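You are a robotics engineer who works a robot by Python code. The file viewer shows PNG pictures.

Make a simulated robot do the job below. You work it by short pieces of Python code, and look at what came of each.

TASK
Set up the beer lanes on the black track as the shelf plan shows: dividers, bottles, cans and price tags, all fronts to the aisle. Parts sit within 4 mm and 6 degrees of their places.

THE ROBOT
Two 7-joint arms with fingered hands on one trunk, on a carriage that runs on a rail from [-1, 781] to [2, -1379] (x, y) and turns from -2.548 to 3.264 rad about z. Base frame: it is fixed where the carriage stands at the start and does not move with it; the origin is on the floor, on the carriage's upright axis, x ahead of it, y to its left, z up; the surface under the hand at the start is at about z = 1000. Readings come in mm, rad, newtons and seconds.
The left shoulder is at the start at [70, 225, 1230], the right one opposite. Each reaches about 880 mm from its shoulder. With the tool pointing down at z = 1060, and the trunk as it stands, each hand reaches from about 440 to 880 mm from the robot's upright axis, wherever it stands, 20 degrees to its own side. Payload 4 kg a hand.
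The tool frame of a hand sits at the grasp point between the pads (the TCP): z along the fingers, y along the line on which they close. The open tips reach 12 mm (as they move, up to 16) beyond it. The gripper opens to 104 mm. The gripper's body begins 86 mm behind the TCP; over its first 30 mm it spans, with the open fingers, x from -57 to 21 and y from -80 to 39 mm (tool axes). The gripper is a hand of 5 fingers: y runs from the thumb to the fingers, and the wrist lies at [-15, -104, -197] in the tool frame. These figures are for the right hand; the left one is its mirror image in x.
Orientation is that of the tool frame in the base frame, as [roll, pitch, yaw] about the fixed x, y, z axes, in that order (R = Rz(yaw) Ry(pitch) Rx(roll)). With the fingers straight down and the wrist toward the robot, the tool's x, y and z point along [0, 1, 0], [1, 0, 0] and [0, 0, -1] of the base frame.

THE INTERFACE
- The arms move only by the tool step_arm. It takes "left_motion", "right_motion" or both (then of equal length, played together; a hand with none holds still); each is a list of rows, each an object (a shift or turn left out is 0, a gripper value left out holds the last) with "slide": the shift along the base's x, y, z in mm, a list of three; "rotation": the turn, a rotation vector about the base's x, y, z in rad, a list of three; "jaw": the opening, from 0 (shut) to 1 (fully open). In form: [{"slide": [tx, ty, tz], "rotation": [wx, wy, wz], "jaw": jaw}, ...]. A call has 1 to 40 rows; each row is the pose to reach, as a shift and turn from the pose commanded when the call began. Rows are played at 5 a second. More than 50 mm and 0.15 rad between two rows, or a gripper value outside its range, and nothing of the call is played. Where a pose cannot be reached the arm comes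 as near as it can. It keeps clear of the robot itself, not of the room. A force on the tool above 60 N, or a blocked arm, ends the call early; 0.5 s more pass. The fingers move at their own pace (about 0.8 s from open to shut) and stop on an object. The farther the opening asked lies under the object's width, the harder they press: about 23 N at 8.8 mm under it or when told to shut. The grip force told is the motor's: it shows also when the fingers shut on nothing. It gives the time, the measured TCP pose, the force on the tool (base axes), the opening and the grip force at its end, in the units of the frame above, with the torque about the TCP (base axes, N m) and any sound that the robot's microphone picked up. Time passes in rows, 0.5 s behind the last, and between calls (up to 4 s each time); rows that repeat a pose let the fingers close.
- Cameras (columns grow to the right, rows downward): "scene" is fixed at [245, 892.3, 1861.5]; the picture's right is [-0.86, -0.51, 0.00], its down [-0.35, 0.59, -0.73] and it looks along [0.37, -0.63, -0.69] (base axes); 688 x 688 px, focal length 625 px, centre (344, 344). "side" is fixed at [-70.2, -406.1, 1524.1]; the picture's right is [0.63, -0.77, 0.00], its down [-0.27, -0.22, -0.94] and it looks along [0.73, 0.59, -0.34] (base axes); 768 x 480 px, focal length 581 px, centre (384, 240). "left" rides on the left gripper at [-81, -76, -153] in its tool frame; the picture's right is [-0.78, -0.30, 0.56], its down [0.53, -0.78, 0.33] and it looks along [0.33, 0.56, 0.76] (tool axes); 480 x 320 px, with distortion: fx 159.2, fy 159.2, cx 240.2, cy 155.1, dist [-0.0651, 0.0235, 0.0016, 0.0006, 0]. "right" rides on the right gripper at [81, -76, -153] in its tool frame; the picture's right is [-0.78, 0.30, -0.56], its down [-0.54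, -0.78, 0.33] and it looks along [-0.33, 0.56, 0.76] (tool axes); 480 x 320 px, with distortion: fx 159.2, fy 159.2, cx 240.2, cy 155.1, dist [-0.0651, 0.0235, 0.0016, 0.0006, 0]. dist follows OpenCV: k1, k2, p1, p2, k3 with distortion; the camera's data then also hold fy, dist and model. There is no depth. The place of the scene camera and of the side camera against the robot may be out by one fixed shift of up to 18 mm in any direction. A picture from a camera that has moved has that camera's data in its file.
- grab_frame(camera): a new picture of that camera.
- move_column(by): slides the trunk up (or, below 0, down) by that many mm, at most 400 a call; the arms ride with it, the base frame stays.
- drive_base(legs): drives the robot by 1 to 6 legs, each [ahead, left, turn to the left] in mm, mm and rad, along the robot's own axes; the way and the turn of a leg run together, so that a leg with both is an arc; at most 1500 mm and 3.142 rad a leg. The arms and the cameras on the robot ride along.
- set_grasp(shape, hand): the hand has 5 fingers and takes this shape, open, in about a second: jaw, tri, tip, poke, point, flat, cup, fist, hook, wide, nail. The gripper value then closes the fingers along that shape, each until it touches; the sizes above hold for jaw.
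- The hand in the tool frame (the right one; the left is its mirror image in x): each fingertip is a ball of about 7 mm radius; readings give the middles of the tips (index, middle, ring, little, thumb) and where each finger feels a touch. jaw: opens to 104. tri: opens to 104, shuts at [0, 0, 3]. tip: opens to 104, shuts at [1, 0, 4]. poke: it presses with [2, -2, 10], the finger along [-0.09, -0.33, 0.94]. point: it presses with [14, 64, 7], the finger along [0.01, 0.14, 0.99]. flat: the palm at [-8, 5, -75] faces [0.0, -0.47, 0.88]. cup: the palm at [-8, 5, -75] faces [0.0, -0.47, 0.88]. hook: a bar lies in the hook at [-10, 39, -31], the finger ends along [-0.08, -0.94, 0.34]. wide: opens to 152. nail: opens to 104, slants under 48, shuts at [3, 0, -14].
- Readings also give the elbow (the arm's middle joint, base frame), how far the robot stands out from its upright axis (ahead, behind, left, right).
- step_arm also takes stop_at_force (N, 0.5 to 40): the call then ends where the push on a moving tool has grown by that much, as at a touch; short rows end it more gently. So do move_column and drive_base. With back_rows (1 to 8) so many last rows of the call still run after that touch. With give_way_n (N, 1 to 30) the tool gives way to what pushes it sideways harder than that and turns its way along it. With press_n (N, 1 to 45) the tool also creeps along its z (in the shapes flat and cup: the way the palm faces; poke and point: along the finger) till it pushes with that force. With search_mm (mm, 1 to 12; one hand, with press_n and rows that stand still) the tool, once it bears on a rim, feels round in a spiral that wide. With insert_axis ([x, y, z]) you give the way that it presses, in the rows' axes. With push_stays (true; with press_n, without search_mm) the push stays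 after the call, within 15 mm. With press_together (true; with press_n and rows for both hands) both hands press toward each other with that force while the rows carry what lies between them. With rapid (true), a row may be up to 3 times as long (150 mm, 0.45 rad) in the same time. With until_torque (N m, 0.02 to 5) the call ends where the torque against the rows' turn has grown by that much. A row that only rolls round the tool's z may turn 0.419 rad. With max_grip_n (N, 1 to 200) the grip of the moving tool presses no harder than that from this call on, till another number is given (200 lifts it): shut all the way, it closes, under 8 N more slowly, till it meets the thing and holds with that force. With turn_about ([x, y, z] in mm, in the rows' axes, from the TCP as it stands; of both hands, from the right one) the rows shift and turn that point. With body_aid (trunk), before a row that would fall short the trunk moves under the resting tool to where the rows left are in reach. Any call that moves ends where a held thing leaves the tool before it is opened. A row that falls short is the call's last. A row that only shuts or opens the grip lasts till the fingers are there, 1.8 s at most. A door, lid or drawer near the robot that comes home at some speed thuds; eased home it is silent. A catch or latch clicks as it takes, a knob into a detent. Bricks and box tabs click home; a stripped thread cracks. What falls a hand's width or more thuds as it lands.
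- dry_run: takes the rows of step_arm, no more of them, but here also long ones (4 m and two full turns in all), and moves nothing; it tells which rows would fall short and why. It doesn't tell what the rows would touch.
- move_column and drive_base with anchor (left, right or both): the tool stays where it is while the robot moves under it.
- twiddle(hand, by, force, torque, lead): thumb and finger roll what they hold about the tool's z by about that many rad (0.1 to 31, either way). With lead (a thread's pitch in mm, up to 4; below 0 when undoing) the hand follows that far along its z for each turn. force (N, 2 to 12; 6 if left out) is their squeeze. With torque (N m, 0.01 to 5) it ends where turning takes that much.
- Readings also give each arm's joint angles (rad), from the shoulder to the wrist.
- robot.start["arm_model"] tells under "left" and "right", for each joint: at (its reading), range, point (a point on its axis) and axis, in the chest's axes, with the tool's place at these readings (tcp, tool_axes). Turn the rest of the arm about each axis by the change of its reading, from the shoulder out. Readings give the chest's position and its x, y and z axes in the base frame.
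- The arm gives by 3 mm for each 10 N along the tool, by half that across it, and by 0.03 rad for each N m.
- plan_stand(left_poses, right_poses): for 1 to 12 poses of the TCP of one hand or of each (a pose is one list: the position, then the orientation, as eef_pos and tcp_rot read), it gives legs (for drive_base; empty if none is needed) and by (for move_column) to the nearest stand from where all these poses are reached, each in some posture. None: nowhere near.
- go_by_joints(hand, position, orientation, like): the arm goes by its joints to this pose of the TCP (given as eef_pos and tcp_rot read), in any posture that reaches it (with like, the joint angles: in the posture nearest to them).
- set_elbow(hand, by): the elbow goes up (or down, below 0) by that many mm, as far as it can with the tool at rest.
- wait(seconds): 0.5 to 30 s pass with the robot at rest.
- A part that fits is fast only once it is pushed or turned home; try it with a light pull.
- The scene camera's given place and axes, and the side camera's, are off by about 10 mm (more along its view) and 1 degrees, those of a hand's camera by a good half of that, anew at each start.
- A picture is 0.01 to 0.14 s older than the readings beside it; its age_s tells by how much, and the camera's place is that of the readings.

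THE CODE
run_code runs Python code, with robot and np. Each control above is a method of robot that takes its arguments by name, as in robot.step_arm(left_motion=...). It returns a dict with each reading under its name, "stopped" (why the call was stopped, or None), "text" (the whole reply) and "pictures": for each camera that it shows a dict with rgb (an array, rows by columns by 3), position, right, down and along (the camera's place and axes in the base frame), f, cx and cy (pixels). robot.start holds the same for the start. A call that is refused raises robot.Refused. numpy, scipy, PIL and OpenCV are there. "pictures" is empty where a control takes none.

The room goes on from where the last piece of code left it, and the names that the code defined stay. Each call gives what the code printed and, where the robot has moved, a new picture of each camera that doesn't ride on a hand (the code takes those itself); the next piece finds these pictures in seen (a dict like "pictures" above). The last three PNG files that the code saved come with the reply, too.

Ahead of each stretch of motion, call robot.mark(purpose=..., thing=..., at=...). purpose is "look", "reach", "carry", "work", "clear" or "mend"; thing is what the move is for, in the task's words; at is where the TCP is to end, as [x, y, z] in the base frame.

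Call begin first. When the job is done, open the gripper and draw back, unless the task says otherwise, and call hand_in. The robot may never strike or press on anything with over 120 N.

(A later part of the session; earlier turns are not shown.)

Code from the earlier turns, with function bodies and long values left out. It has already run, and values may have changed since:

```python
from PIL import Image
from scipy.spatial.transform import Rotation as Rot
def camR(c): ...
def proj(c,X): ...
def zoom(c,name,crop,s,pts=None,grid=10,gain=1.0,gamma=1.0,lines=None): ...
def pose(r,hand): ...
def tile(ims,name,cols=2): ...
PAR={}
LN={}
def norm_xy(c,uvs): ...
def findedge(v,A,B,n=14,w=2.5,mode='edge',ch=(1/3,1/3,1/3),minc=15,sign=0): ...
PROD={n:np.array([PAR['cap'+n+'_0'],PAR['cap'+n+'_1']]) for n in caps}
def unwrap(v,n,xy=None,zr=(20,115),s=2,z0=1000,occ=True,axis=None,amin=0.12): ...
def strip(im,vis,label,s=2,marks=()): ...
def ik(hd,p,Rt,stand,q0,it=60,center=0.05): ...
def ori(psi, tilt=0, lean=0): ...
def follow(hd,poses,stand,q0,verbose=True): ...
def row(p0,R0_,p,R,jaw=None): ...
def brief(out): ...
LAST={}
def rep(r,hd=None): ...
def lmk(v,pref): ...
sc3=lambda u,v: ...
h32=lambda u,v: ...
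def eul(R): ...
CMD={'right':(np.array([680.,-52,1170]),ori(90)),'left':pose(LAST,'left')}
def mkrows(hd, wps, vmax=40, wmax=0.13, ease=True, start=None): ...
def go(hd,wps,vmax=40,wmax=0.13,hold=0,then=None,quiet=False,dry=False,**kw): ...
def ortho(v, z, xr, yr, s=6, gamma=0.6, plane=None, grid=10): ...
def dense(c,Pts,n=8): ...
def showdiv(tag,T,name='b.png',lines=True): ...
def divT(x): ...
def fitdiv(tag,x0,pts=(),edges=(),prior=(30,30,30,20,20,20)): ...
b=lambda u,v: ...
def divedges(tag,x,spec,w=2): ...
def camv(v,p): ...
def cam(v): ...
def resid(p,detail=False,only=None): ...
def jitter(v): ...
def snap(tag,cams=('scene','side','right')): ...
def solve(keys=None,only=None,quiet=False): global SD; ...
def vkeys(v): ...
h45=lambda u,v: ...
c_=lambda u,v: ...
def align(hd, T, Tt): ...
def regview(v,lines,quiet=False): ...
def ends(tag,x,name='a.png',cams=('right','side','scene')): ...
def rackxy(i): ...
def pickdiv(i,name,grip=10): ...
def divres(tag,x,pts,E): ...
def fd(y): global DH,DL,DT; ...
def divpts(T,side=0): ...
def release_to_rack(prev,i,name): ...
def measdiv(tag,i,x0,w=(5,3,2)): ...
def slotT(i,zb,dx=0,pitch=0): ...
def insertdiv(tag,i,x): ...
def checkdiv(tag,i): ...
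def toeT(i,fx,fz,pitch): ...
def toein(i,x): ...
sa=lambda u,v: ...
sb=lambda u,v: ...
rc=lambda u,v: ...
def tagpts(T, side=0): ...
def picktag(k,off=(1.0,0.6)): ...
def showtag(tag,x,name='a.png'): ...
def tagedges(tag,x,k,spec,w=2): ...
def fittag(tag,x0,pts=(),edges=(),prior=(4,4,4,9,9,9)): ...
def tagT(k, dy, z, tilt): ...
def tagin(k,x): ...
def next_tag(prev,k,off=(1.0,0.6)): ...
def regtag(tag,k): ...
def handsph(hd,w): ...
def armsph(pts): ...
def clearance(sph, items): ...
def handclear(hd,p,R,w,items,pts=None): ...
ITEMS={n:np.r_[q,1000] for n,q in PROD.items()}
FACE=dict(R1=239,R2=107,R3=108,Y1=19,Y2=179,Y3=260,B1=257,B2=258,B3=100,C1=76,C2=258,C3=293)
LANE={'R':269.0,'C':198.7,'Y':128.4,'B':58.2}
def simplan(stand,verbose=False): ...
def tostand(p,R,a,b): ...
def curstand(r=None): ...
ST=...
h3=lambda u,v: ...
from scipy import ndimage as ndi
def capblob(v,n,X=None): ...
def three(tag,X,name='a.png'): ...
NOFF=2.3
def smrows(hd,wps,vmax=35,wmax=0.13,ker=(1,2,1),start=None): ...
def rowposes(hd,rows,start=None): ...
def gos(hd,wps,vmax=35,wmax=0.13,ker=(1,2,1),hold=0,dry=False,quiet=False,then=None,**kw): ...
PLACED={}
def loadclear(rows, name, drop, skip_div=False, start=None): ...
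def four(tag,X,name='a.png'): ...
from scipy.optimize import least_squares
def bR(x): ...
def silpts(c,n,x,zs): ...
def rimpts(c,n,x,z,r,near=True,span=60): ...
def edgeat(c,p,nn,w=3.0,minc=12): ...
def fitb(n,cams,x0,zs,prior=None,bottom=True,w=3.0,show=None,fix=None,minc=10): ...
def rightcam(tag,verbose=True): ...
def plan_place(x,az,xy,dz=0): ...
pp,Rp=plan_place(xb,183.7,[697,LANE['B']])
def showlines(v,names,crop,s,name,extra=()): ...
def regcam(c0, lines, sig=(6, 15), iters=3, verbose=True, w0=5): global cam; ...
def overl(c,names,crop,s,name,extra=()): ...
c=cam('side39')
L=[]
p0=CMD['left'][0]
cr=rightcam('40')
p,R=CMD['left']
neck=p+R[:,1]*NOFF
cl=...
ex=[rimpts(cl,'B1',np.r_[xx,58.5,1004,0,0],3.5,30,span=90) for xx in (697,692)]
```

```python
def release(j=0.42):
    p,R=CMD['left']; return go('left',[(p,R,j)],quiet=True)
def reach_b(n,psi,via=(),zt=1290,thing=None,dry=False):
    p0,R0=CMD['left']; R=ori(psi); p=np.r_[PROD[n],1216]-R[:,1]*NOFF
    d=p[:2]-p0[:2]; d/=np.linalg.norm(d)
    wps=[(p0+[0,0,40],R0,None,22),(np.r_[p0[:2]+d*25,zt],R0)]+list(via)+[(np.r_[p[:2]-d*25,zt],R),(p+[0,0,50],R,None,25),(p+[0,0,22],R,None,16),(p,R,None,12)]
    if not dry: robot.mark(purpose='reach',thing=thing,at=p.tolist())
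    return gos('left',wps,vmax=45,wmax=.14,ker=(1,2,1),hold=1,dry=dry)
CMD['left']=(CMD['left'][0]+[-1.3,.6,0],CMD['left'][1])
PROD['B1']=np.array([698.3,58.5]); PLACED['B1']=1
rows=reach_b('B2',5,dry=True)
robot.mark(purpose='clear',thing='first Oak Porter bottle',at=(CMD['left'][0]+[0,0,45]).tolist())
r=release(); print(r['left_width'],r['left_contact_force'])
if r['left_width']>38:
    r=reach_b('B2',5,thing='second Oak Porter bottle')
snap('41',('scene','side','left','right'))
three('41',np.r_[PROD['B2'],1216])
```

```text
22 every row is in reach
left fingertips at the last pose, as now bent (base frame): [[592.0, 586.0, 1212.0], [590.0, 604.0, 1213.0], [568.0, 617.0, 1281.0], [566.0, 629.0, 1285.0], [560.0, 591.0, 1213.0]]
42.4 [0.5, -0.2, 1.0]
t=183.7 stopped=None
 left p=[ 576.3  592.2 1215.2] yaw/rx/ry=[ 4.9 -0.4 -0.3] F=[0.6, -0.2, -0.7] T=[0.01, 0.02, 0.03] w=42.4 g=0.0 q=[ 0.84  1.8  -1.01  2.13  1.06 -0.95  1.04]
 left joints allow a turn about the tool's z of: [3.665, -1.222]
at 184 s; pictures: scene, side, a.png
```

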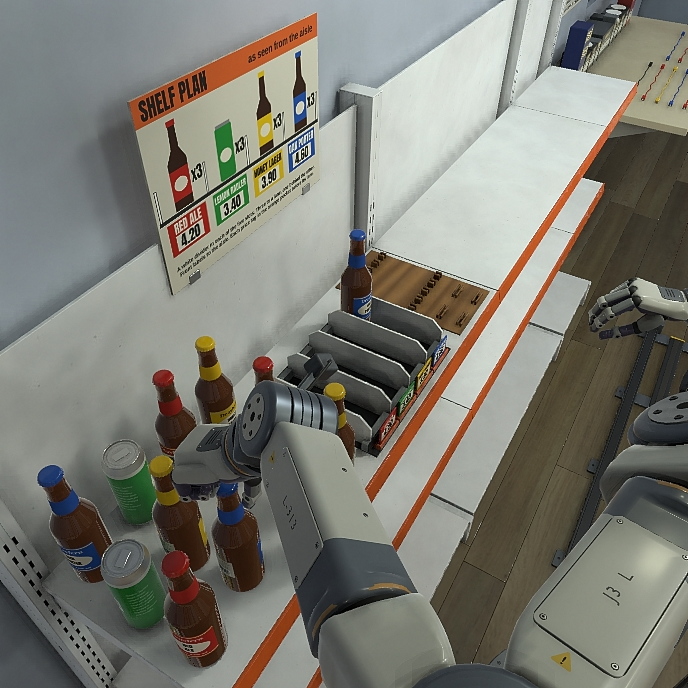

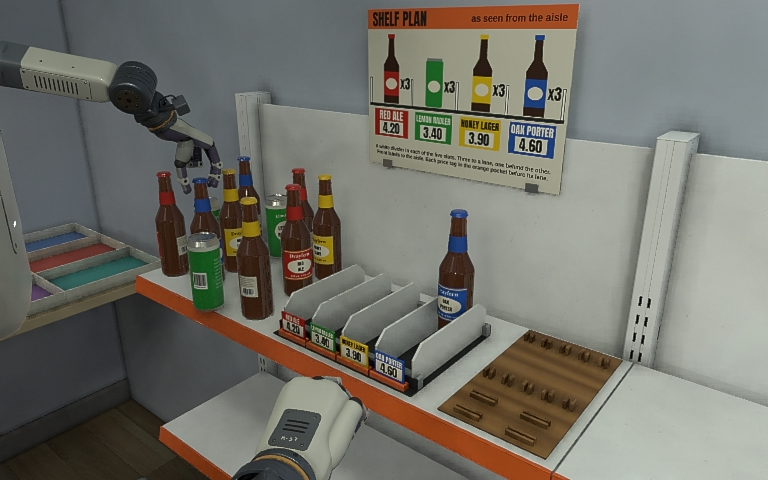

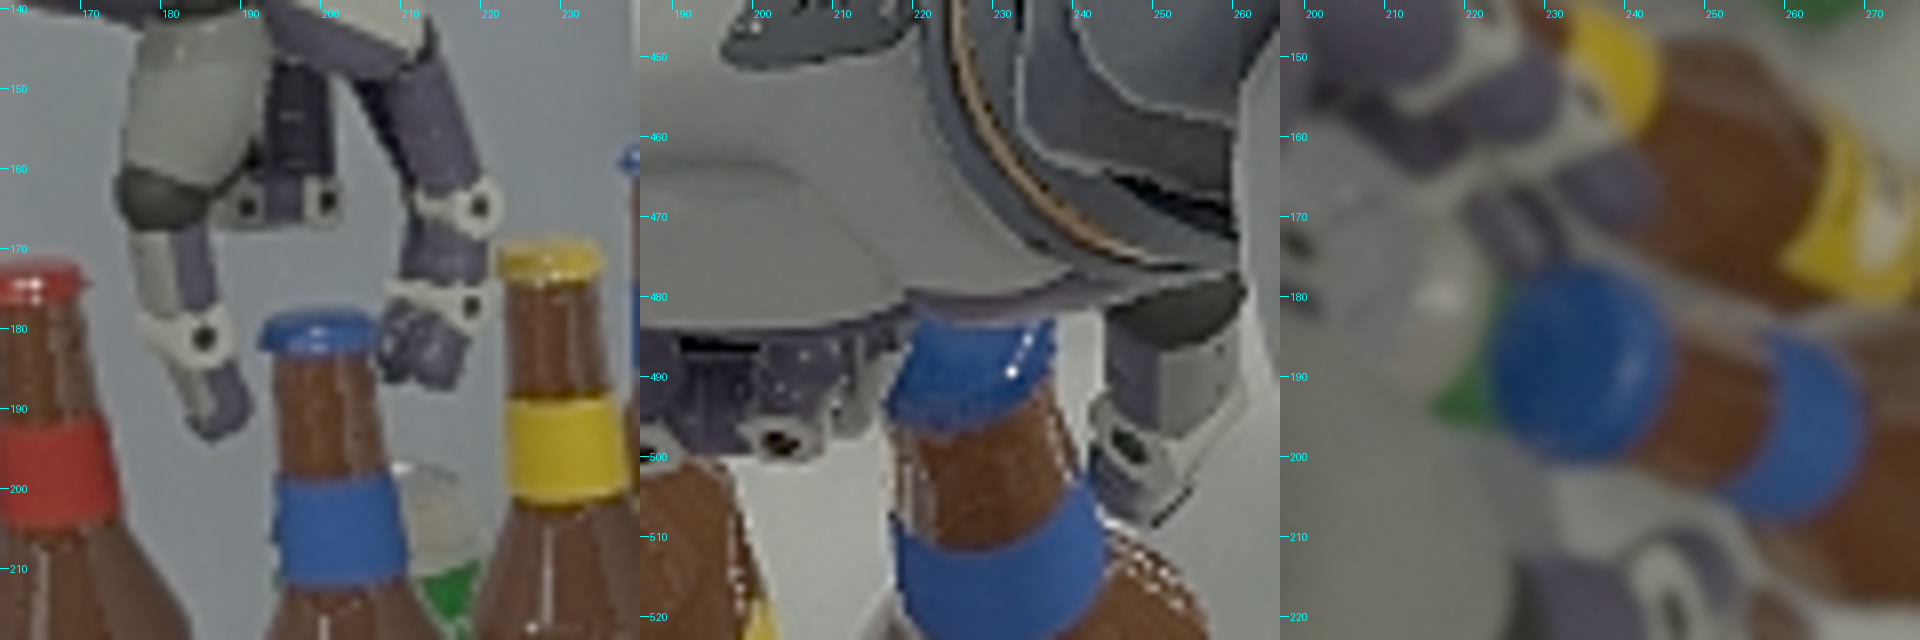

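```python
cr=rightcam('41')
Zup=list(range(84,130,6))+[166,174,182,190,198,206,214]
x=fitb('B1',[cam('side41'),cam('scene41')],np.r_[698,58.5,1004,0,0],Zup,bottom=False,fix=[30,30,.01,.01,.01],show='a.png')
x3=fitb('B1',[cam('side41'),cr],np.r_[698,58.5,1004,0,0],Zup,bottom=False,fix=[30,30,.01,.01,.01])
def labelaz(c,n,x,guess=180,show=None,zr=(35,100),occ=False):
    # azimuth of the front label from its dark lettering and the white oval
    global cam
    cam0=cam
    try:
        cam=lambda v:c
        im,vis=unwrap('x',n,xy=x[:2],z0=x[2],occ=occ,axis=bR(x),s=4,zr=zr)
    finally: cam=cam0
    return im,vis
im,vis=labelaz(cam('side41'),'B1',x); i1=strip(im,vis,'side',s=4,marks=[180]).crop((400,0,1240,260))
im2,vis2=labelaz(cr,'B1',x); i2=strip(im2,vis2,'right',s=4,marks=[180]).crop((400,0,1240,260))
tile([i1,i2],'b.png',1)
```

```text
right 26 [-0.5, 2.6, 2.1, -3.9, 1.5, 1.8] rms 0.14
B1 bottom [ 701.8   59.9 1004. ] lean [ 0. -0.] sd [0.15, 0.14, 0.01, 0.01, 0.01] n [30, 28] bias [-0.06, -0.62] rms 0.34
B1 bottom [ 700.5   59.1 1004. ] lean [ 0. -0.] sd [0.65, 0.35, 0.01, 0.01, 0.01] n [30, 30] bias [-0.06, -0.25] rms 0.21
at 184 s; pictures: a.png, b.png
```

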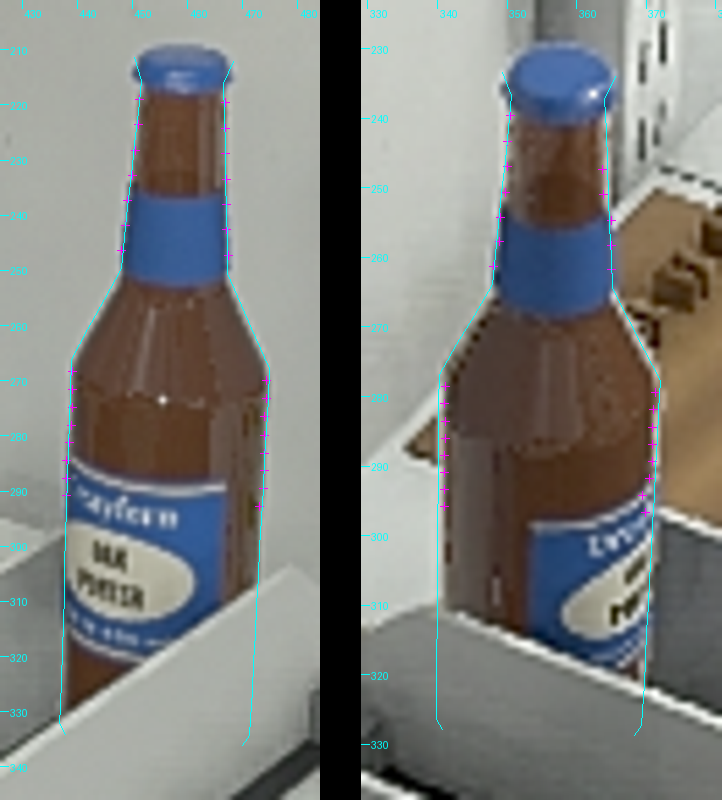

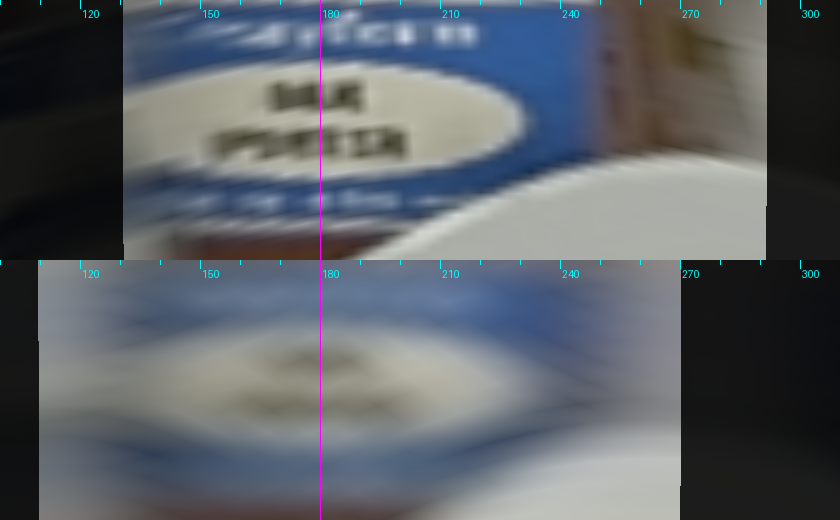

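```python
Zq=list(range(84,130,6))+[166,174,182,190,198]
for t in('39','40','41'):
    c_r=rightcam(t,False)
    for nm,c in(('side',cam('side'+t)),('right',c_r)):
        o=[]
        for zs in([90,96,102,108,114,120,126],[166,174,182,190,198]):
            xx=np.r_[701.5,59.7,1004,0,0]; P,N=silpts(c,'B1',xx,zs); U=proj(c,P); Ua=proj(c,P+[0,0,1])-U; Un=proj(c,P+N)-U; e=[]
            for i in range(len(P)):
                tt=Ua[i]/np.linalg.norm(Ua[i]); nn=np.array([-tt[1],tt[0]]); nn*=np.sign(nn@Un[i]); s=edgeat(c,U[i],nn,5,8)
                e.append(np.nan if s is None else s/abs(nn@Un[i]))
            e=np.array(e); o.append((np.nanmedian(e[::2])-np.nanmedian(e[1::2]))/2)
        print(t,nm,'lateral body, neck (mm along',N[0][:2].round(2),')',np.round(o,2))
print(c_r['position'])
```

```text
39 side lateral body, neck (mm along [ 0.5 -0.9] ) [-3.4 -3. ]
39 right lateral body, neck (mm along [ 0.1 -1. ] ) [-0.4  0.1]
40 side lateral body, neck (mm along [ 0.5 -0.9] ) [0.2 0.3]
40 right lateral body, neck (mm along [ 0.1 -1. ] ) [0.9 1.1]
41 side lateral body, neck (mm along [ 0.5 -0.9] ) [ 0. -0.]
41 right lateral body, neck (mm along [ 0.1 -1. ] ) [0.6 0.6]
[  91.2  -46.8 1171.5]
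at 184 s; pictures: none, as the robot has not moved
```

```python
PROD['B1']=np.array([701.5,59.7])
def lateral(c,n,x,zs,w=4,minc=8):
    # offset (mm) of the thing's midline from the model, across the view; returns offset, direction, scatter
    P,N=silpts(c,n,x,zs); U=proj(c,P); Ua=proj(c,P+[0,0,1])-U; Un=proj(c,P+N)-U; e=[]
    for i in range(len(P)):
        tt=Ua[i]/np.linalg.norm(Ua[i]); nn=np.array([-tt[1],tt[0]]); nn*=np.sign(nn@Un[i]); s=edgeat(c,U[i],nn,w,minc)
        e.append(np.nan if s is None else s/abs(nn@Un[i]))
    e=np.array(e); d=N[0]-N[1]; d=d[:2]/np.linalg.norm(d[:2]); a,b=e[::2],e[1::2]
    return (np.nanmedian(a)-np.nanmedian(b))/2,d,(np.nanmedian(a)+np.nanmedian(b))/2,int(np.isfinite(a).sum()),int(np.isfinite(b).sum())
def carry_wps(n,xy,R1,H,y1,drop=216,hover=85,xoff=-8,bend=(0,0),noff=None,lift0=None):
    noff=NOFF if noff is None else noff
    p0,R0=CMD['left']; t=np.r_[xy[0]+xoff,xy[1],1000+drop+hover]-R1[:,1]*noff
    d=t[:2]-p0[:2]; L=np.linalg.norm(d); d/=L; rv=Rot.from_matrix(R1@R0.T).as_rotvec(); Rf=lambda f:Rot.from_rotvec(rv*f).as_matrix()@R0
    s1=(y1-p0[1])/d[1]; b=np.array(bend,float)
    w=[(p0+[0,0,10],R0,None,12),(np.r_[p0[:2],p0[2]+(H-60 if lift0 is None else lift0)],R0),(np.r_[p0[:2]+d*35+b*.5,p0[2]+H],Rf(.07)),(np.r_[p0[:2]+d*s1+b,p0[2]+H],Rf(.07+.8*s1/L))]
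    zt=t[2]+min(70,max(p0[2]+H-t[2],0)*.6)
    w+=[(np.r_[t[:2]-d*45,zt],Rf(.95)),(t,R1,None,26)]
    return w
R1=ori(5+180-FACE['B2'])
wps=carry_wps('B2',[637.3,LANE['B']],R1,250,350,bend=(0,0))
rows=gos('left',wps,vmax=38,ker=(1,2,2,1),dry=True); print(loadclear(rows,'B2',216))
```

```text
27 every row is in reach
left fingertips at the last pose, as now bent (base frame): [[629.0, 31.0, 1297.0], [646.0, 36.0, 1297.0], [651.0, 75.0, 1356.0], [662.0, 80.0, 1362.0], [621.0, 90.0, 1298.0]]
[('B1', 13), ('d3', 17), ('d4', 17), ('Y1', 25)]
at 184 s; pictures: scene, side
```

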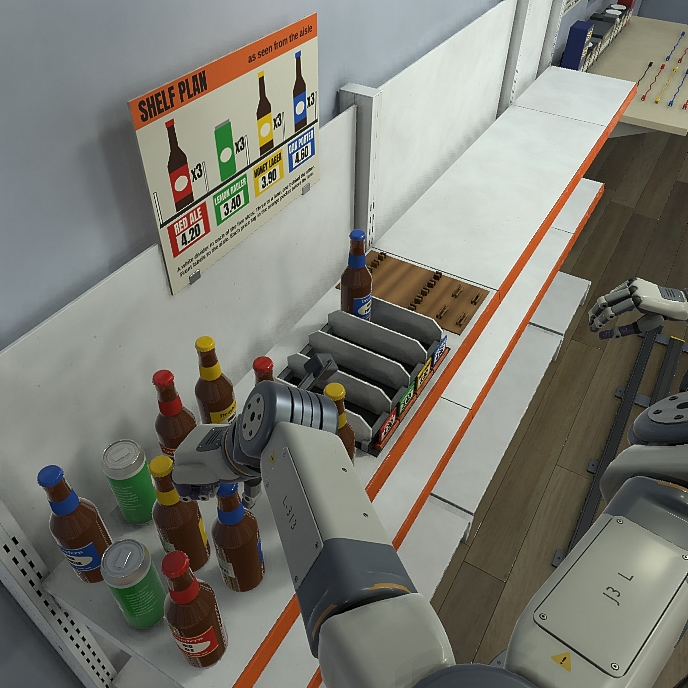

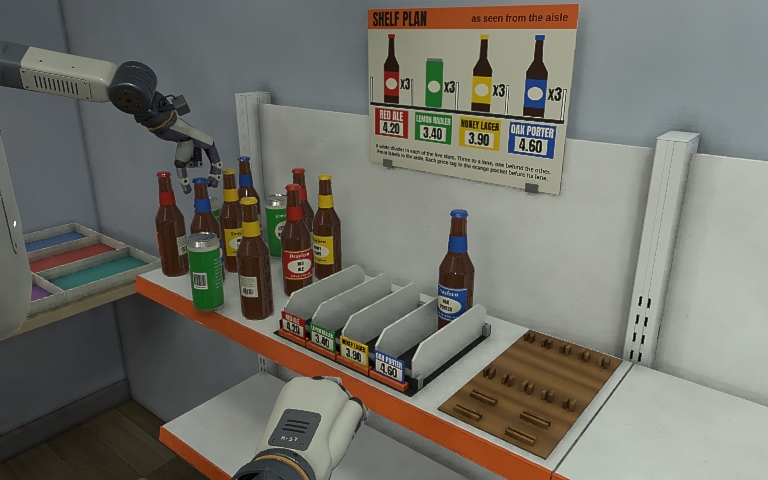

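```python
def grip(n_touch=3,minw=15,maxw=26,**kw):
    p,R=CMD['left']; r=go('left',[(p,R,0.0)],quiet=True,**kw)
    T=r.get('left_touch') or []; print('grip w=%.1f g=%.1f'%(r['left_width'],r['left_gripper_force']),T,r['left_contact_force'])
    return sum(t is not None for t in T)>=n_touch and minw<r['left_width']<maxw
def ovalaz(im,vis,a0=130,a1=275):
    # right and left ends of the white oval and the middle of its dark lettering, from an unwrapped strip (4 px per degree)
    w=im.min(-1); H=w.shape[0]; seg=w[:,a0*4:a1*4]
    col=np.percentile(seg,90); m=seg>col*.72
    lab,k=ndi.label(ndi.binary_opening(ndi.binary_fill_holes(m),iterations=6))
    if k==0: return None
    l=np.argmax(np.bincount(lab[:,100:320].ravel(),minlength=k+1)[1:])+1; b=lab==l; cols=np.where(b.any(0))[0]
    return a0+cols.min()/4,a0+(cols.max()+1)/4
def hovermeas(tag,n,drop=216,noff=None,zb=range(12,126,8),zn=(166,174,182,190,198),zr=(35,100),cams=('side','right')):
    noff=NOFF if noff is None else noff
    snap(tag,('scene','side','left','right')); c_r=rightcam(tag,False); p,R=CMD['left']; nk=p+R[:,1]*noff
    x=np.r_[nk-[0,0,drop],0,0]; C={'side':cam('side'+tag),'right':c_r,'scene':cam('scene'+tag)}; out={}
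    zb=list(zb); h=len(zb)//2
    for nm in cams:
        o=[lateral(C[nm],n,x,zs) for zs in (zb[:h],zb[h:],list(zn)) if len(zs)]; out[nm]=o
        print(nm,'dir',o[0][1].round(2).tolist(),'low/mid/top',[round(q[0],1) for q in o],'width',[round(q[2],1) for q in o],[(q[3],q[4]) for q in o])
    o=out['side']; xm=x.copy(); sh=np.nanmean([o[0][0],o[1][0]]); xm[:2]+=o[0][1]*sh
    im,vis=labelaz(C['side'],n,xm,zr=zr); i1=strip(im,vis,'side',s=4,marks=[180]).crop((400,0,1240,im.shape[0]))
    try: print('oval',ovalaz(im,vis))
    except Exception as e: print(e)
    ims=[]
    for nm in('side','right'):
        c=C[nm]; Hh=227 if n[0]!='C' else 145
        U=proj(c,silpts(c,n,x,np.r_[0,4,np.arange(10,Hh,10),Hh-.1])[0]); lo=(U.min(0)-14).astype(int); hi=(U.max(0)+14).astype(int)
        ims.append(zoom(c,None,(lo[0],lo[1],hi[0],hi[1]),640/(hi-lo)[1],lines=[U[::2],U[1::2]],gamma=.7))
    W=ims[0].width+ims[1].width; o_=Image.new('RGB',(max(W,840),640+i1.height)); o_.paste(ims[0],(0,0)); o_.paste(ims[1],(ims[0].width,0)); o_.paste(i1,(0,640)); o_.save('a.png')
    return x,out
if grip():
    robot.mark(purpose='carry',thing='second Oak Porter bottle to the middle of its lane',at=[637,LANE['B'],1220])
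    r=gos('left',wps,vmax=38,ker=(1,2,2,1),hold=1)
    x,out=hovermeas('42','B2')
```

```text
grip w=15.8 g=19.5 [[-7.2, 11.9, 4.0], [7.3, 12.1, 4.7], None, None, [0.1, -11.4, 3.4]] [0.0, -0.1, -0.3]
t=192.0 stopped=None
 left p=[ 627.4   62.1 1300.2] yaw/rx/ry=[-72.8  -0.2   0.4] F=[0.3, 1.2, -6.0] T=[0.02, 0.0, -0.03] w=15.7 g=19.5 q=[ 1.36  0.3  -0.97  1.25  1.26 -1.35 -0.1 ]
 left_touch: [[-6.2, 11.6, 4.1], [8.0, 12.5, 5.6], None, None, [-0.1, -10.9, 3.3]]
 left joints allow a turn about the tool's z of: [0.873, -2.443]
side dir [0.55, -0.83] low/mid/top [np.float64(-4.2), np.float64(-3.7), np.float64(-2.0)] width [np.float64(-0.8), np.float64(-0.9), np.float64(0.2)] [(6, 7), (6, 8), (5, 5)]
right dir [0.19, -0.98] low/mid/top [np.float64(2.3), np.float64(-2.5), np.float64(-1.4)] width [np.float64(5.1), np.float64(-0.7), np.float64(-0.2)] [(7, 7), (8, 8), (5, 5)]
oval (np.float64(143.0), np.float64(235.5))
at 192 s; pictures: scene, side, a.png
```

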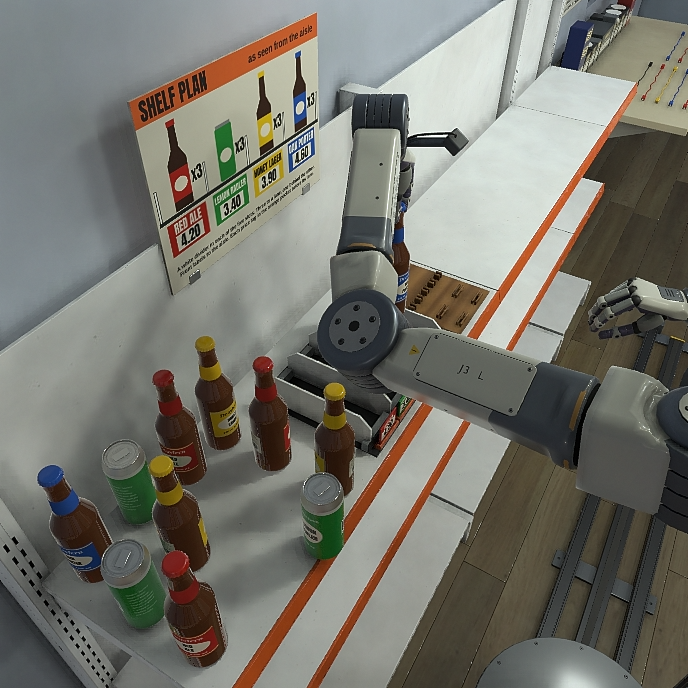

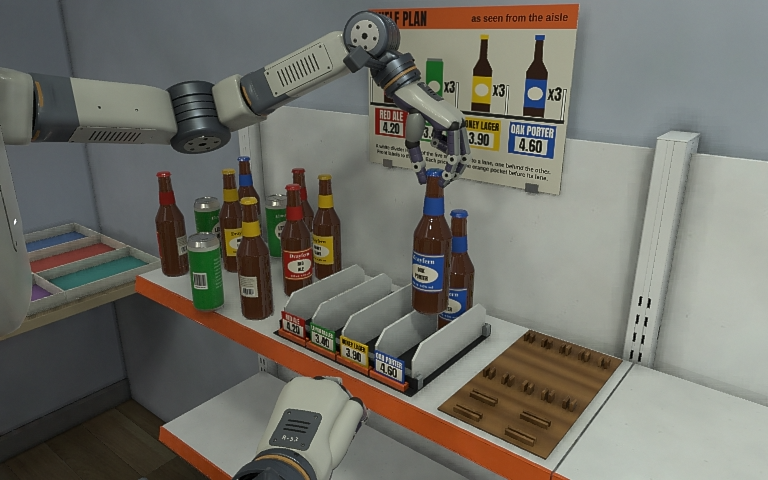

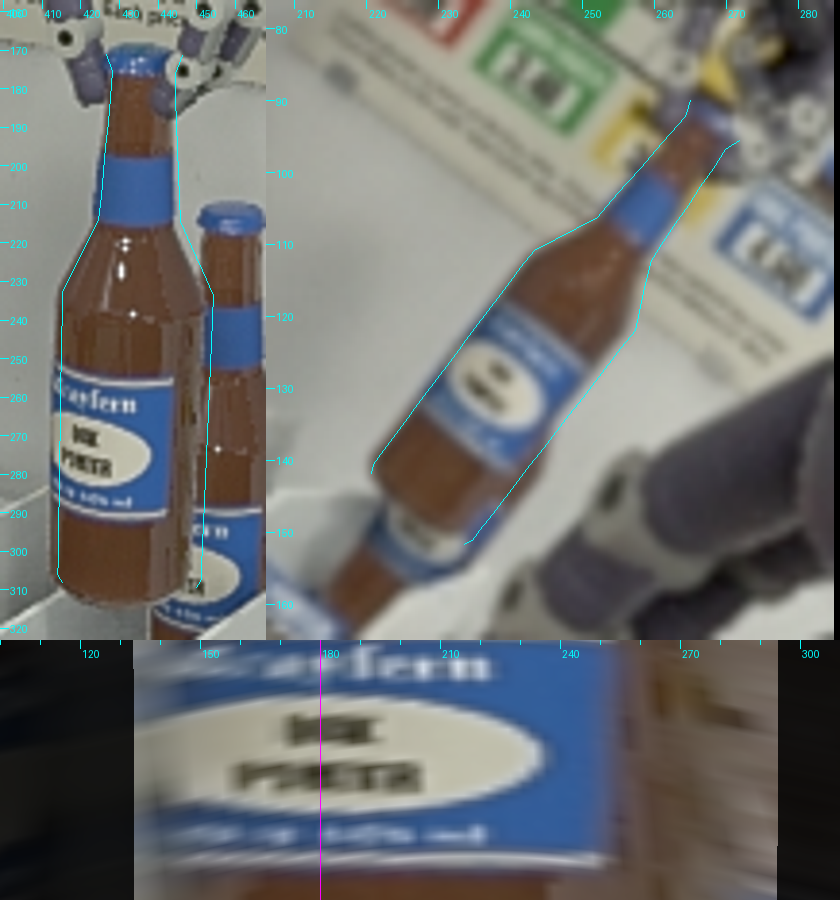

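```python
def setdown(x,az,xy,over=2.5,F=4.5,xc=40):
    pp,Rp=plan_place(np.array(x,float),az,xy); p0=CMD['left'][0]; dx=p0[0]-pp[0]
    w=[(np.r_[pp[0]+dx*.7,pp[1],p0[2]-9],Rp,None,6),(pp+[dx*.35,0,xc],Rp,None,12),(pp+[0,0,22],Rp,None,10),(pp+[0,0,6],Rp,None,9),(pp+[0,0,-over],Rp,None,2.2)]
    r=go('left',w,wmax=.04,stop_at_force=F,quiet=True)
    p,R=pose(r,'left'); print('plan',pp,'read',p,r['left_contact_force'],'w',r['left_width'],(r['stopped'] or '')[:18])
    if r['stopped'] is not None and p[2]<pp[2]+8: CMD['left']=(np.r_[pp[:2],p[2]],Rp)
    return r,pp
def standmeas(tag,n,xy,zs=None,cams=('side','right')):
    snap(tag,('scene','side','left','right')); c_r=rightcam(tag,False); C={'side':cam('side'+tag),'right':c_r,'scene':cam('scene'+tag)}
    x=np.r_[xy,1004,0,0]; zs=zs or ([90,96,102,108,114,120,126],[166,174,182,190,198])
    for nm in cams:
        o=[lateral(C[nm],n,x,z) for z in zs]; print(nm,'dir',o[0][1].round(2).tolist(),'off',[round(float(q[0]),1) for q in o],'width',[round(float(q[2]),1) for q in o],[(q[3],q[4]) for q in o])
    return C
r,pp=setdown([627,62.6,1085,0.45,-0.77],182.6,[637.3,58.4])
C=standmeas('43','B2',[637.3,58.4])
zoom(C['side'],'a.png',(390,190,500,360),6,gamma=.7)
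```

```text
plan [ 637.3   59.1 1220. ] read [ 637.    59.4 1219.4] [0.3, 0.1, -1.6] w 15.7 
side dir [0.55, -0.83] off [-0.5, -0.1] width [-0.9, 0.2] [(7, 7), (3, 5)]
right dir [0.19, -0.98] off [4.4, 5.0] width [2.6, 3.8] [(7, 7), (5, 5)]
at 196 s; pictures: scene, side, a.png
```

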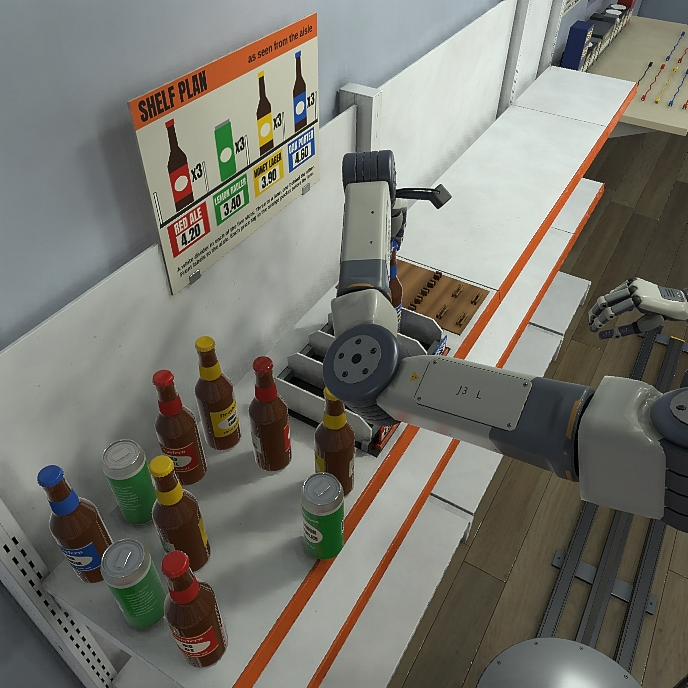

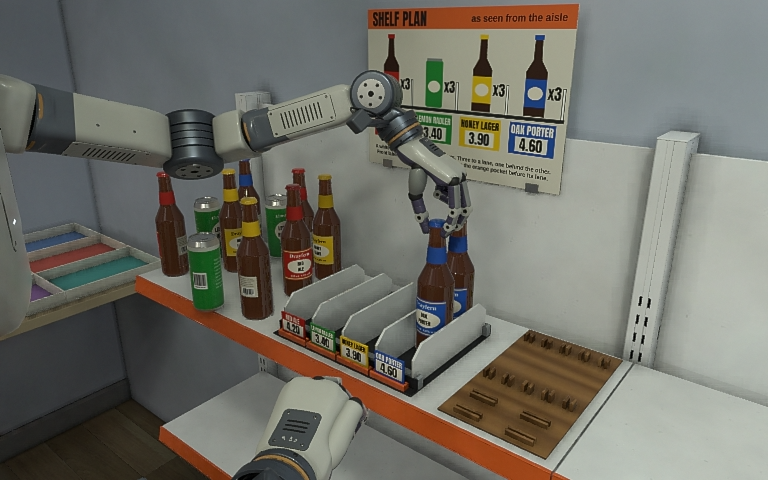

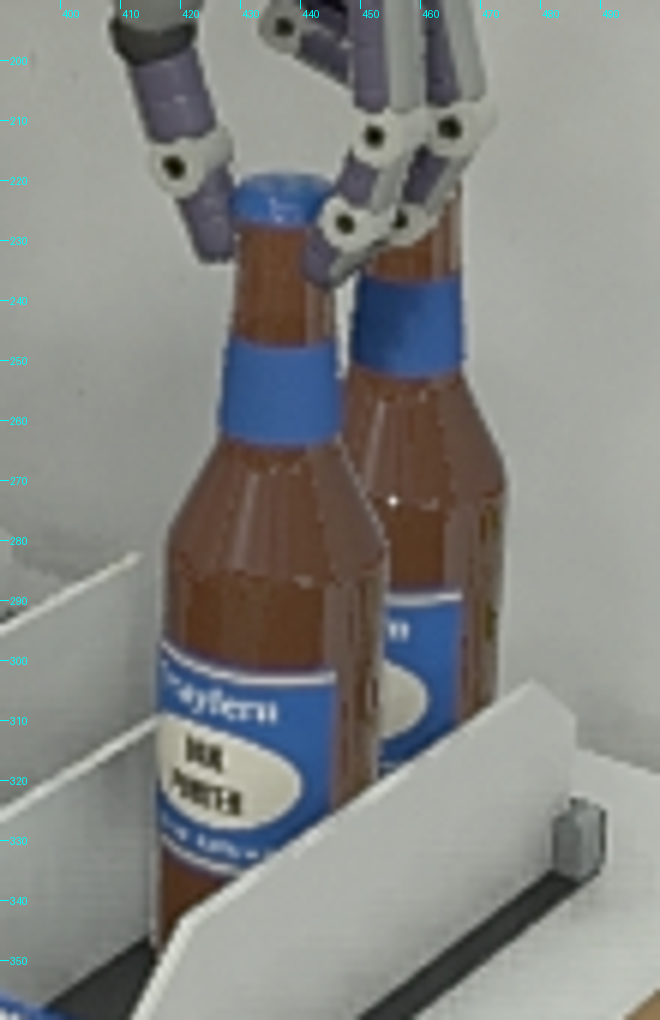

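```python
print(str(ITEMS)[:600])
PROD['B2']=np.array([637.0,58.7]); PLACED['B2']=1
rows=reach_b('B3',-32,dry=True)
```

```text
{'Y1': array([ 543.4,  397.4, 1000. ]), 'R1': array([ 656.5,  405.9, 1000. ]), 'Y2': array([ 754.1,  415.6, 1000. ]), 'R2': array([ 758.6,  499.5, 1000. ]), 'B1': array([ 614.1,  506. , 1000. ]), 'B3': array([ 763.1,  688.6, 1000. ]), 'Y3': array([ 659.9,  610.1, 1000. ]), 'R3': array([ 560.6,  696.8, 1000. ]), 'B2': array([ 576.7,  591.5, 1000. ]), 'C1': array([ 504.5,  494.3, 1000. ]), 'C2': array([ 770.7,  590.3, 1000. ]), 'C3': array([ 658.2,  701.5, 1000. ])}
24 every row is in reach
left fingertips at the last pose, as now bent (base frame): [[770.0, 676.0, 1212.0], [780.0, 691.0, 1213.0], [771.0, 714.0, 1282.0], [776.0, 726.0, 1286.0], [748.0, 700.0, 1213.0]]
at 196 s; pictures: scene, side
```

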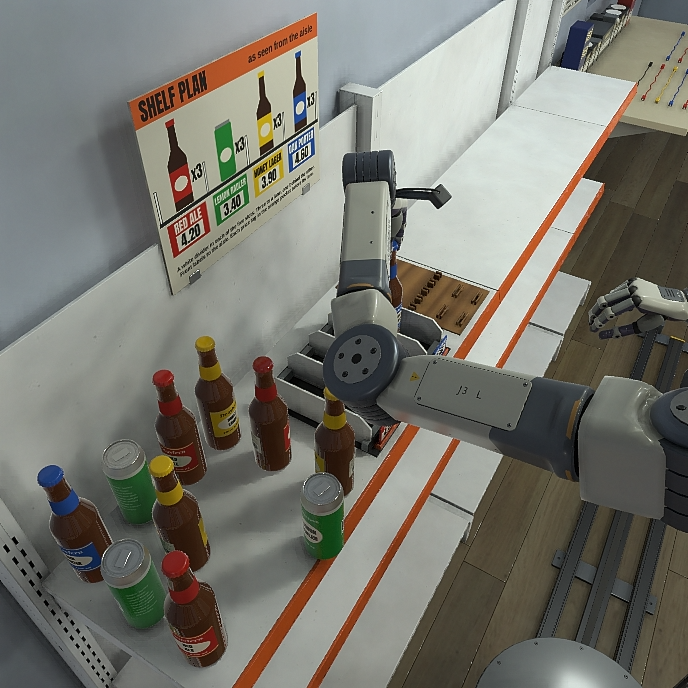

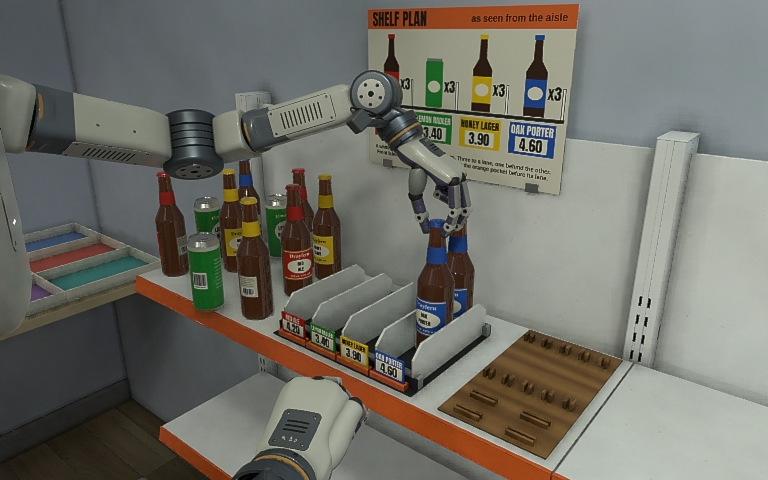

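```python
ZS=np.arange(0,228,3.)
def handpath(rows,w,excl=(),start=None):
    it={k:np.r_[q,1004 if k in PLACED else 1000] for k,q in PROD.items() if k not in excl}
    P=rowposes('left',rows,start); g=[handclear('left',p,R,w,it) for p,R in P]; i=int(np.argmin([q[0] for q in g]))
    return round(float(g[i][0]),1),g[i][1],'row',i,'last',round(float(g[-1][0]),1),g[-1][1]
hp=handpath(rows,43,('B2','B3')); print(hp)
def release_reach(prev,n,psi,thing,j=0.42,**kw):
    robot.mark(purpose='clear',thing=prev,at=(CMD['left'][0]+[0,0,45]).tolist())
    r=release(j); print('open',r['left_width'],r['left_contact_force'])
    assert r['left_width']>38 and r['stopped'] is None
    return reach_b(n,psi,thing=thing,**kw)
if hp[0]>10:
    r=release_reach('second Oak Porter bottle','B3',-32,'third Oak Porter bottle')
    snap('44',('scene','side','left','right'))
    three('44',np.r_[PROD['B3'],1216])
    print(capblob('left44','B3')[0],capblob('left41','B2',np.r_[576.5,591.7,1224])[0],capblob('left37','B1',np.r_[614.1,505.7,1224])[0])
```

```text
(23.9, 'B1', 'row', 0, 'last', 24.3, 'upright')
open 43.9 [0.4, 0.8, -0.4]
t=203.2 stopped=None
 left p=[ 762.4  690.1 1216.3] yaw/rx/ry=[-31.7  -0.3  -0. ] F=[0.1, 0.0, -0.3] T=[-0.01, 0.0, 0.0] w=43.9 g=0.2 q=[ 0.99  1.17 -0.61  0.86  1.54 -1.23 -0.7 ]
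 left joints allow a turn about the tool's z of: [0.349, -2.443]
[235.1 188.1] [234.2 188.4] [235.2 186.5]
at 203 s; pictures: scene, side, a.png
```

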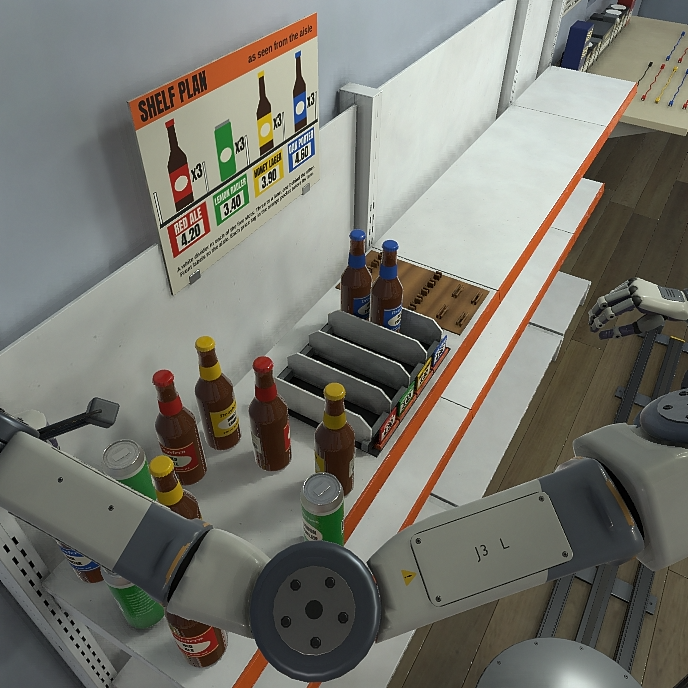

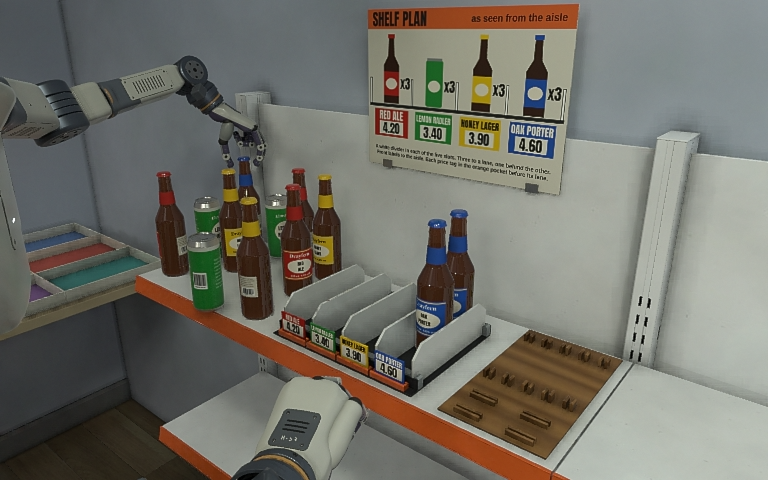

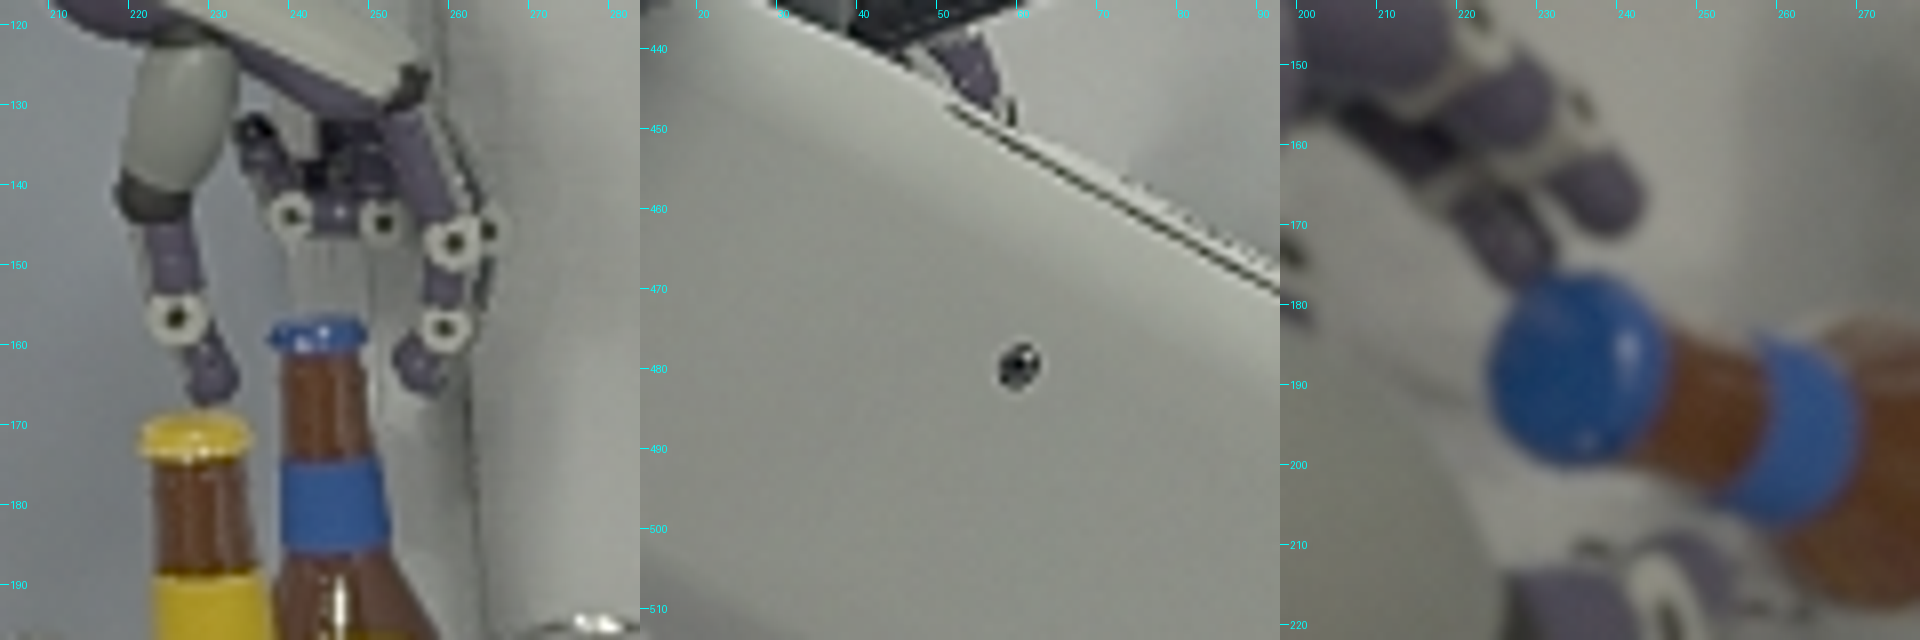

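```python
def locate(tag,n,xy,zs_side=None,zs_scene=None,z0=1004):
    x=np.r_[xy,z0,0,0]; zn=[164,170,176,182,188,194,200,206,212]
    for it in range(2):
        a=lateral(cam('side'+tag),n,x,zs_side or zn,w=3); b=lateral(cam('scene'+tag),n,x,zs_scene or zn,w=3)
        x[:2]+=np.linalg.solve(np.array([a[1],b[1]]),[a[0],b[0]])
    print(n,x[:2].round(1),'width',round(a[2],1),round(b[2],1),a[3:],b[3:]); return x
for n in('B1','B2'):
    x=locate('44',n,PROD[n]); u1,u0,ar=capblob('scene44',n,np.r_[PROD[n],1228]); u2,u3,ar2=capblob('side44',n,np.r_[PROD[n],1228]); print('  blobs',(u1-u0).round(2),(u2-u3).round(2))
im,vis=labelaz(cam('side44'),'B2',x); print(ovalaz(im,vis))
p0,R0=CMD['left']; R1=ori(-32+180-FACE['B3']-2)
t=np.r_[574-5,LANE['B'],1301]-R1[:,1]*NOFF
wps=[(p0+[0,0,10],R0,None,12),(p0+[0,0,165],R0),(p0+[-42,-14,225],ori(-29)),(p0+[-68,-50,252],ori(-24)),([615,345,1468],ori(12)),([576,105,1370],ori(42)),(t,R1,None,26)]
rows=gos('left',wps,vmax=40,ker=(1,2,2,1),dry=True); print(loadclear(rows,'B3',216),handpath(rows,20,('B3',)))
o=follow('left',[(w[0],w[1]) for w in wps],ST,LAST['left_joint angles'])
```

```text
B1 [701.7  59.6] width 0.1 0.0 (9, 9) (9, 9)
  blobs [0.3 0.1] [0.1 0.4]
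B2 [636.6  58.4] width 0.1 -0.1 (7, 9) (9, 9)
  blobs [0.5 0.3] [0.  0.2]
(np.float64(131.25), np.float64(230.5))
29 every row is in reach
left fingertips at the last pose, as now bent (base frame): [[595.0, 72.0, 1297.0], [582.0, 84.0, 1297.0], [545.0, 70.0, 1357.0], [536.0, 77.0, 1362.0], [547.0, 36.0, 1298.0]]
[('B2', 8), ('Y3', 16), ('d4', 17), ('d3', 17)] (24.3, 'upright', 'row', 0, 'last', 69.1, 'B2')
[ 760.9  690.  1226. ] err 0 0.00 [ 1.01  1.18 -0.61  0.87  1.53 -1.25 -0.7 ] elbow [ 368.  706. 1373.] wrist [ 680.  758. 1423.]
[ 760.9  690.  1381. ] err 0 0.00 [ 1.54  1.1  -0.73  0.71  1.32 -1.56 -0.67] elbow [ 401.  680. 1442.] wrist [ 680.  758. 1578.]
[ 718.9  676.  1441. ] err 0 0.00 [ 1.61  1.2  -0.79  0.96  1.37 -1.66 -0.45] elbow [ 376.  705. 1452.] wrist [ 635.  740. 1638.]
[ 692.9  640.  1468. ] err 0 0.00 [ 1.66  1.26 -0.87  1.19  1.4  -1.67 -0.19] elbow [ 362.  717. 1456.] wrist [ 604.  696. 1665.]
[ 615.  345. 1468.] err 0 0.00 [ 2.02  0.87 -1.45  1.76  1.29 -1.86  1.31] elbow [ 424.  619. 1537.] wrist [ 510.  338. 1665.]
[ 576.  105. 1370.] err 0 0.00 [ 2.08  0.07 -1.92  1.28  1.61 -1.81  2.13] elbow [ 427.  360. 1593.] wrist [ 488.   46. 1567.]
[ 567.4   56.5 1301. ] err 0 0.00 [ 1.95 -0.09 -1.97  1.12  1.6  -1.78  2.23] elbow [ 423.  303. 1549.] wrist [ 484.   -8. 1498.]
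at 203 s; pictures: scene, side
```

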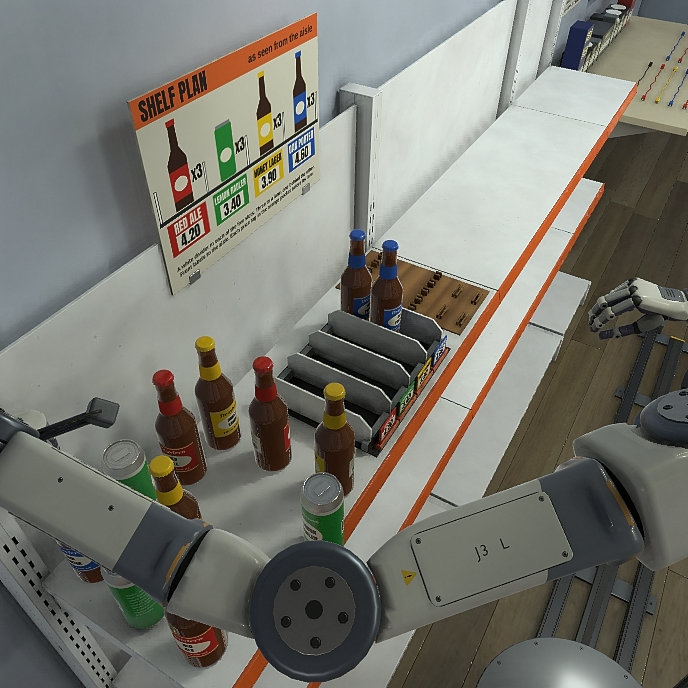

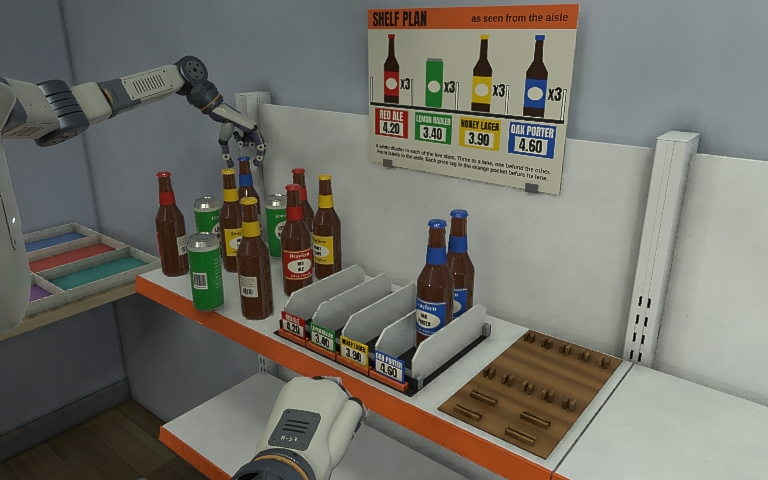

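```python
PROD['B1']=np.array([701.7,59.6]);PROD['B2']=np.array([636.6,58.4])
ims=[]
for n in('B1','B2'):
    for k in('scene44','side44'):
        im,vis=labelaz(cam(k),n,np.r_[PROD[n],1004,0,0]); ims.append(strip(im,vis,n+k,s=4,marks=[127,180,233]).crop((320,0,1120,260)))
tile(ims,'b.png',2)
t=np.r_[574-9,LANE['B'],1301]-R1[:,1]*NOFF
wps=[(p0+[0,0,10],R0,None,12),(p0+[0,0,168],R0),(p0+[-40,-12,230],ori(-29)),(p0+[-66,-45,255],ori(-24)),([612,345,1468],ori(12)),([570,105,1370],ori(42)),(t,R1,None,26)]
rows,_=smrows('left',wps,vmax=40,ker=(1,2,2,1)); print(loadclear(rows,'B3',216))
d=robot.dry_run(left_motion=rows)['text']; print(d[:60])
if d.startswith('every') and grip():
    robot.mark(purpose='carry',thing='third Oak Porter bottle to the front of its lane',at=[574,LANE['B'],1220])
    r=gos('left',wps,vmax=40,ker=(1,2,2,1),hold=1)
    x,out=hovermeas('45','B3',cams=('side','right','scene'))
```

```text
[('B2', 12), ('d4', 17), ('d3', 17), ('Y3', 21)]
every row is in reach
left fingertips at the last pose, as n
grip w=16.7 g=19.6 [[-5.7, 12.0, 4.8], [7.6, 12.2, 6.4], None, None, [-0.1, -11.5, 3.3]] [-0.2, -0.5, -0.1]
t=211.6 stopped=None
 left p=[ 563.7   58.  1298.2] yaw/rx/ry=[45.8 -0.1 -0.3] F=[0.1, -0.4, -5.9] T=[-0.03, 0.01, -0.03] w=16.1 g=19.4 q=[ 1.84 -0.07 -1.78  1.12  1.41 -1.9   2.23]
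 left_touch: [[-7.6, 10.7, 3.9], [7.0, 11.1, 5.3], None, None, [0.4, -12.3, 3.0]]
 left joints allow a turn about the tool's z of: [3.665, -0.524]
side dir [0.59, -0.81] low/mid/top [np.float64(0.5), np.float64(-0.5), np.float64(0.5)] width [np.float64(-0.7), np.float64(-1.2), np.float64(0.0)] [(7, 6), (8, 7), (5, 5)]
right dir [0.22, -0.98] low/mid/top [np.float64(7.8), np.float64(3.6), np.float64(2.7)] width [np.float64(4.4), np.float64(0.6), np.float64(0.1)] [(1, 7), (8, 8), (4, 5)]
scene dir [-0.93, -0.36] low/mid/top [np.float64(4.5), np.float64(3.8), np.float64(2.5)] width [np.float64(-2.7), np.float64(-1.8), np.float64(0.4)] [(7, 7), (8, 8), (1, 4)]
oval (np.float64(143.0), np.float64(233.5))
at 212 s; pictures: scene, side, b.png, a.png
```

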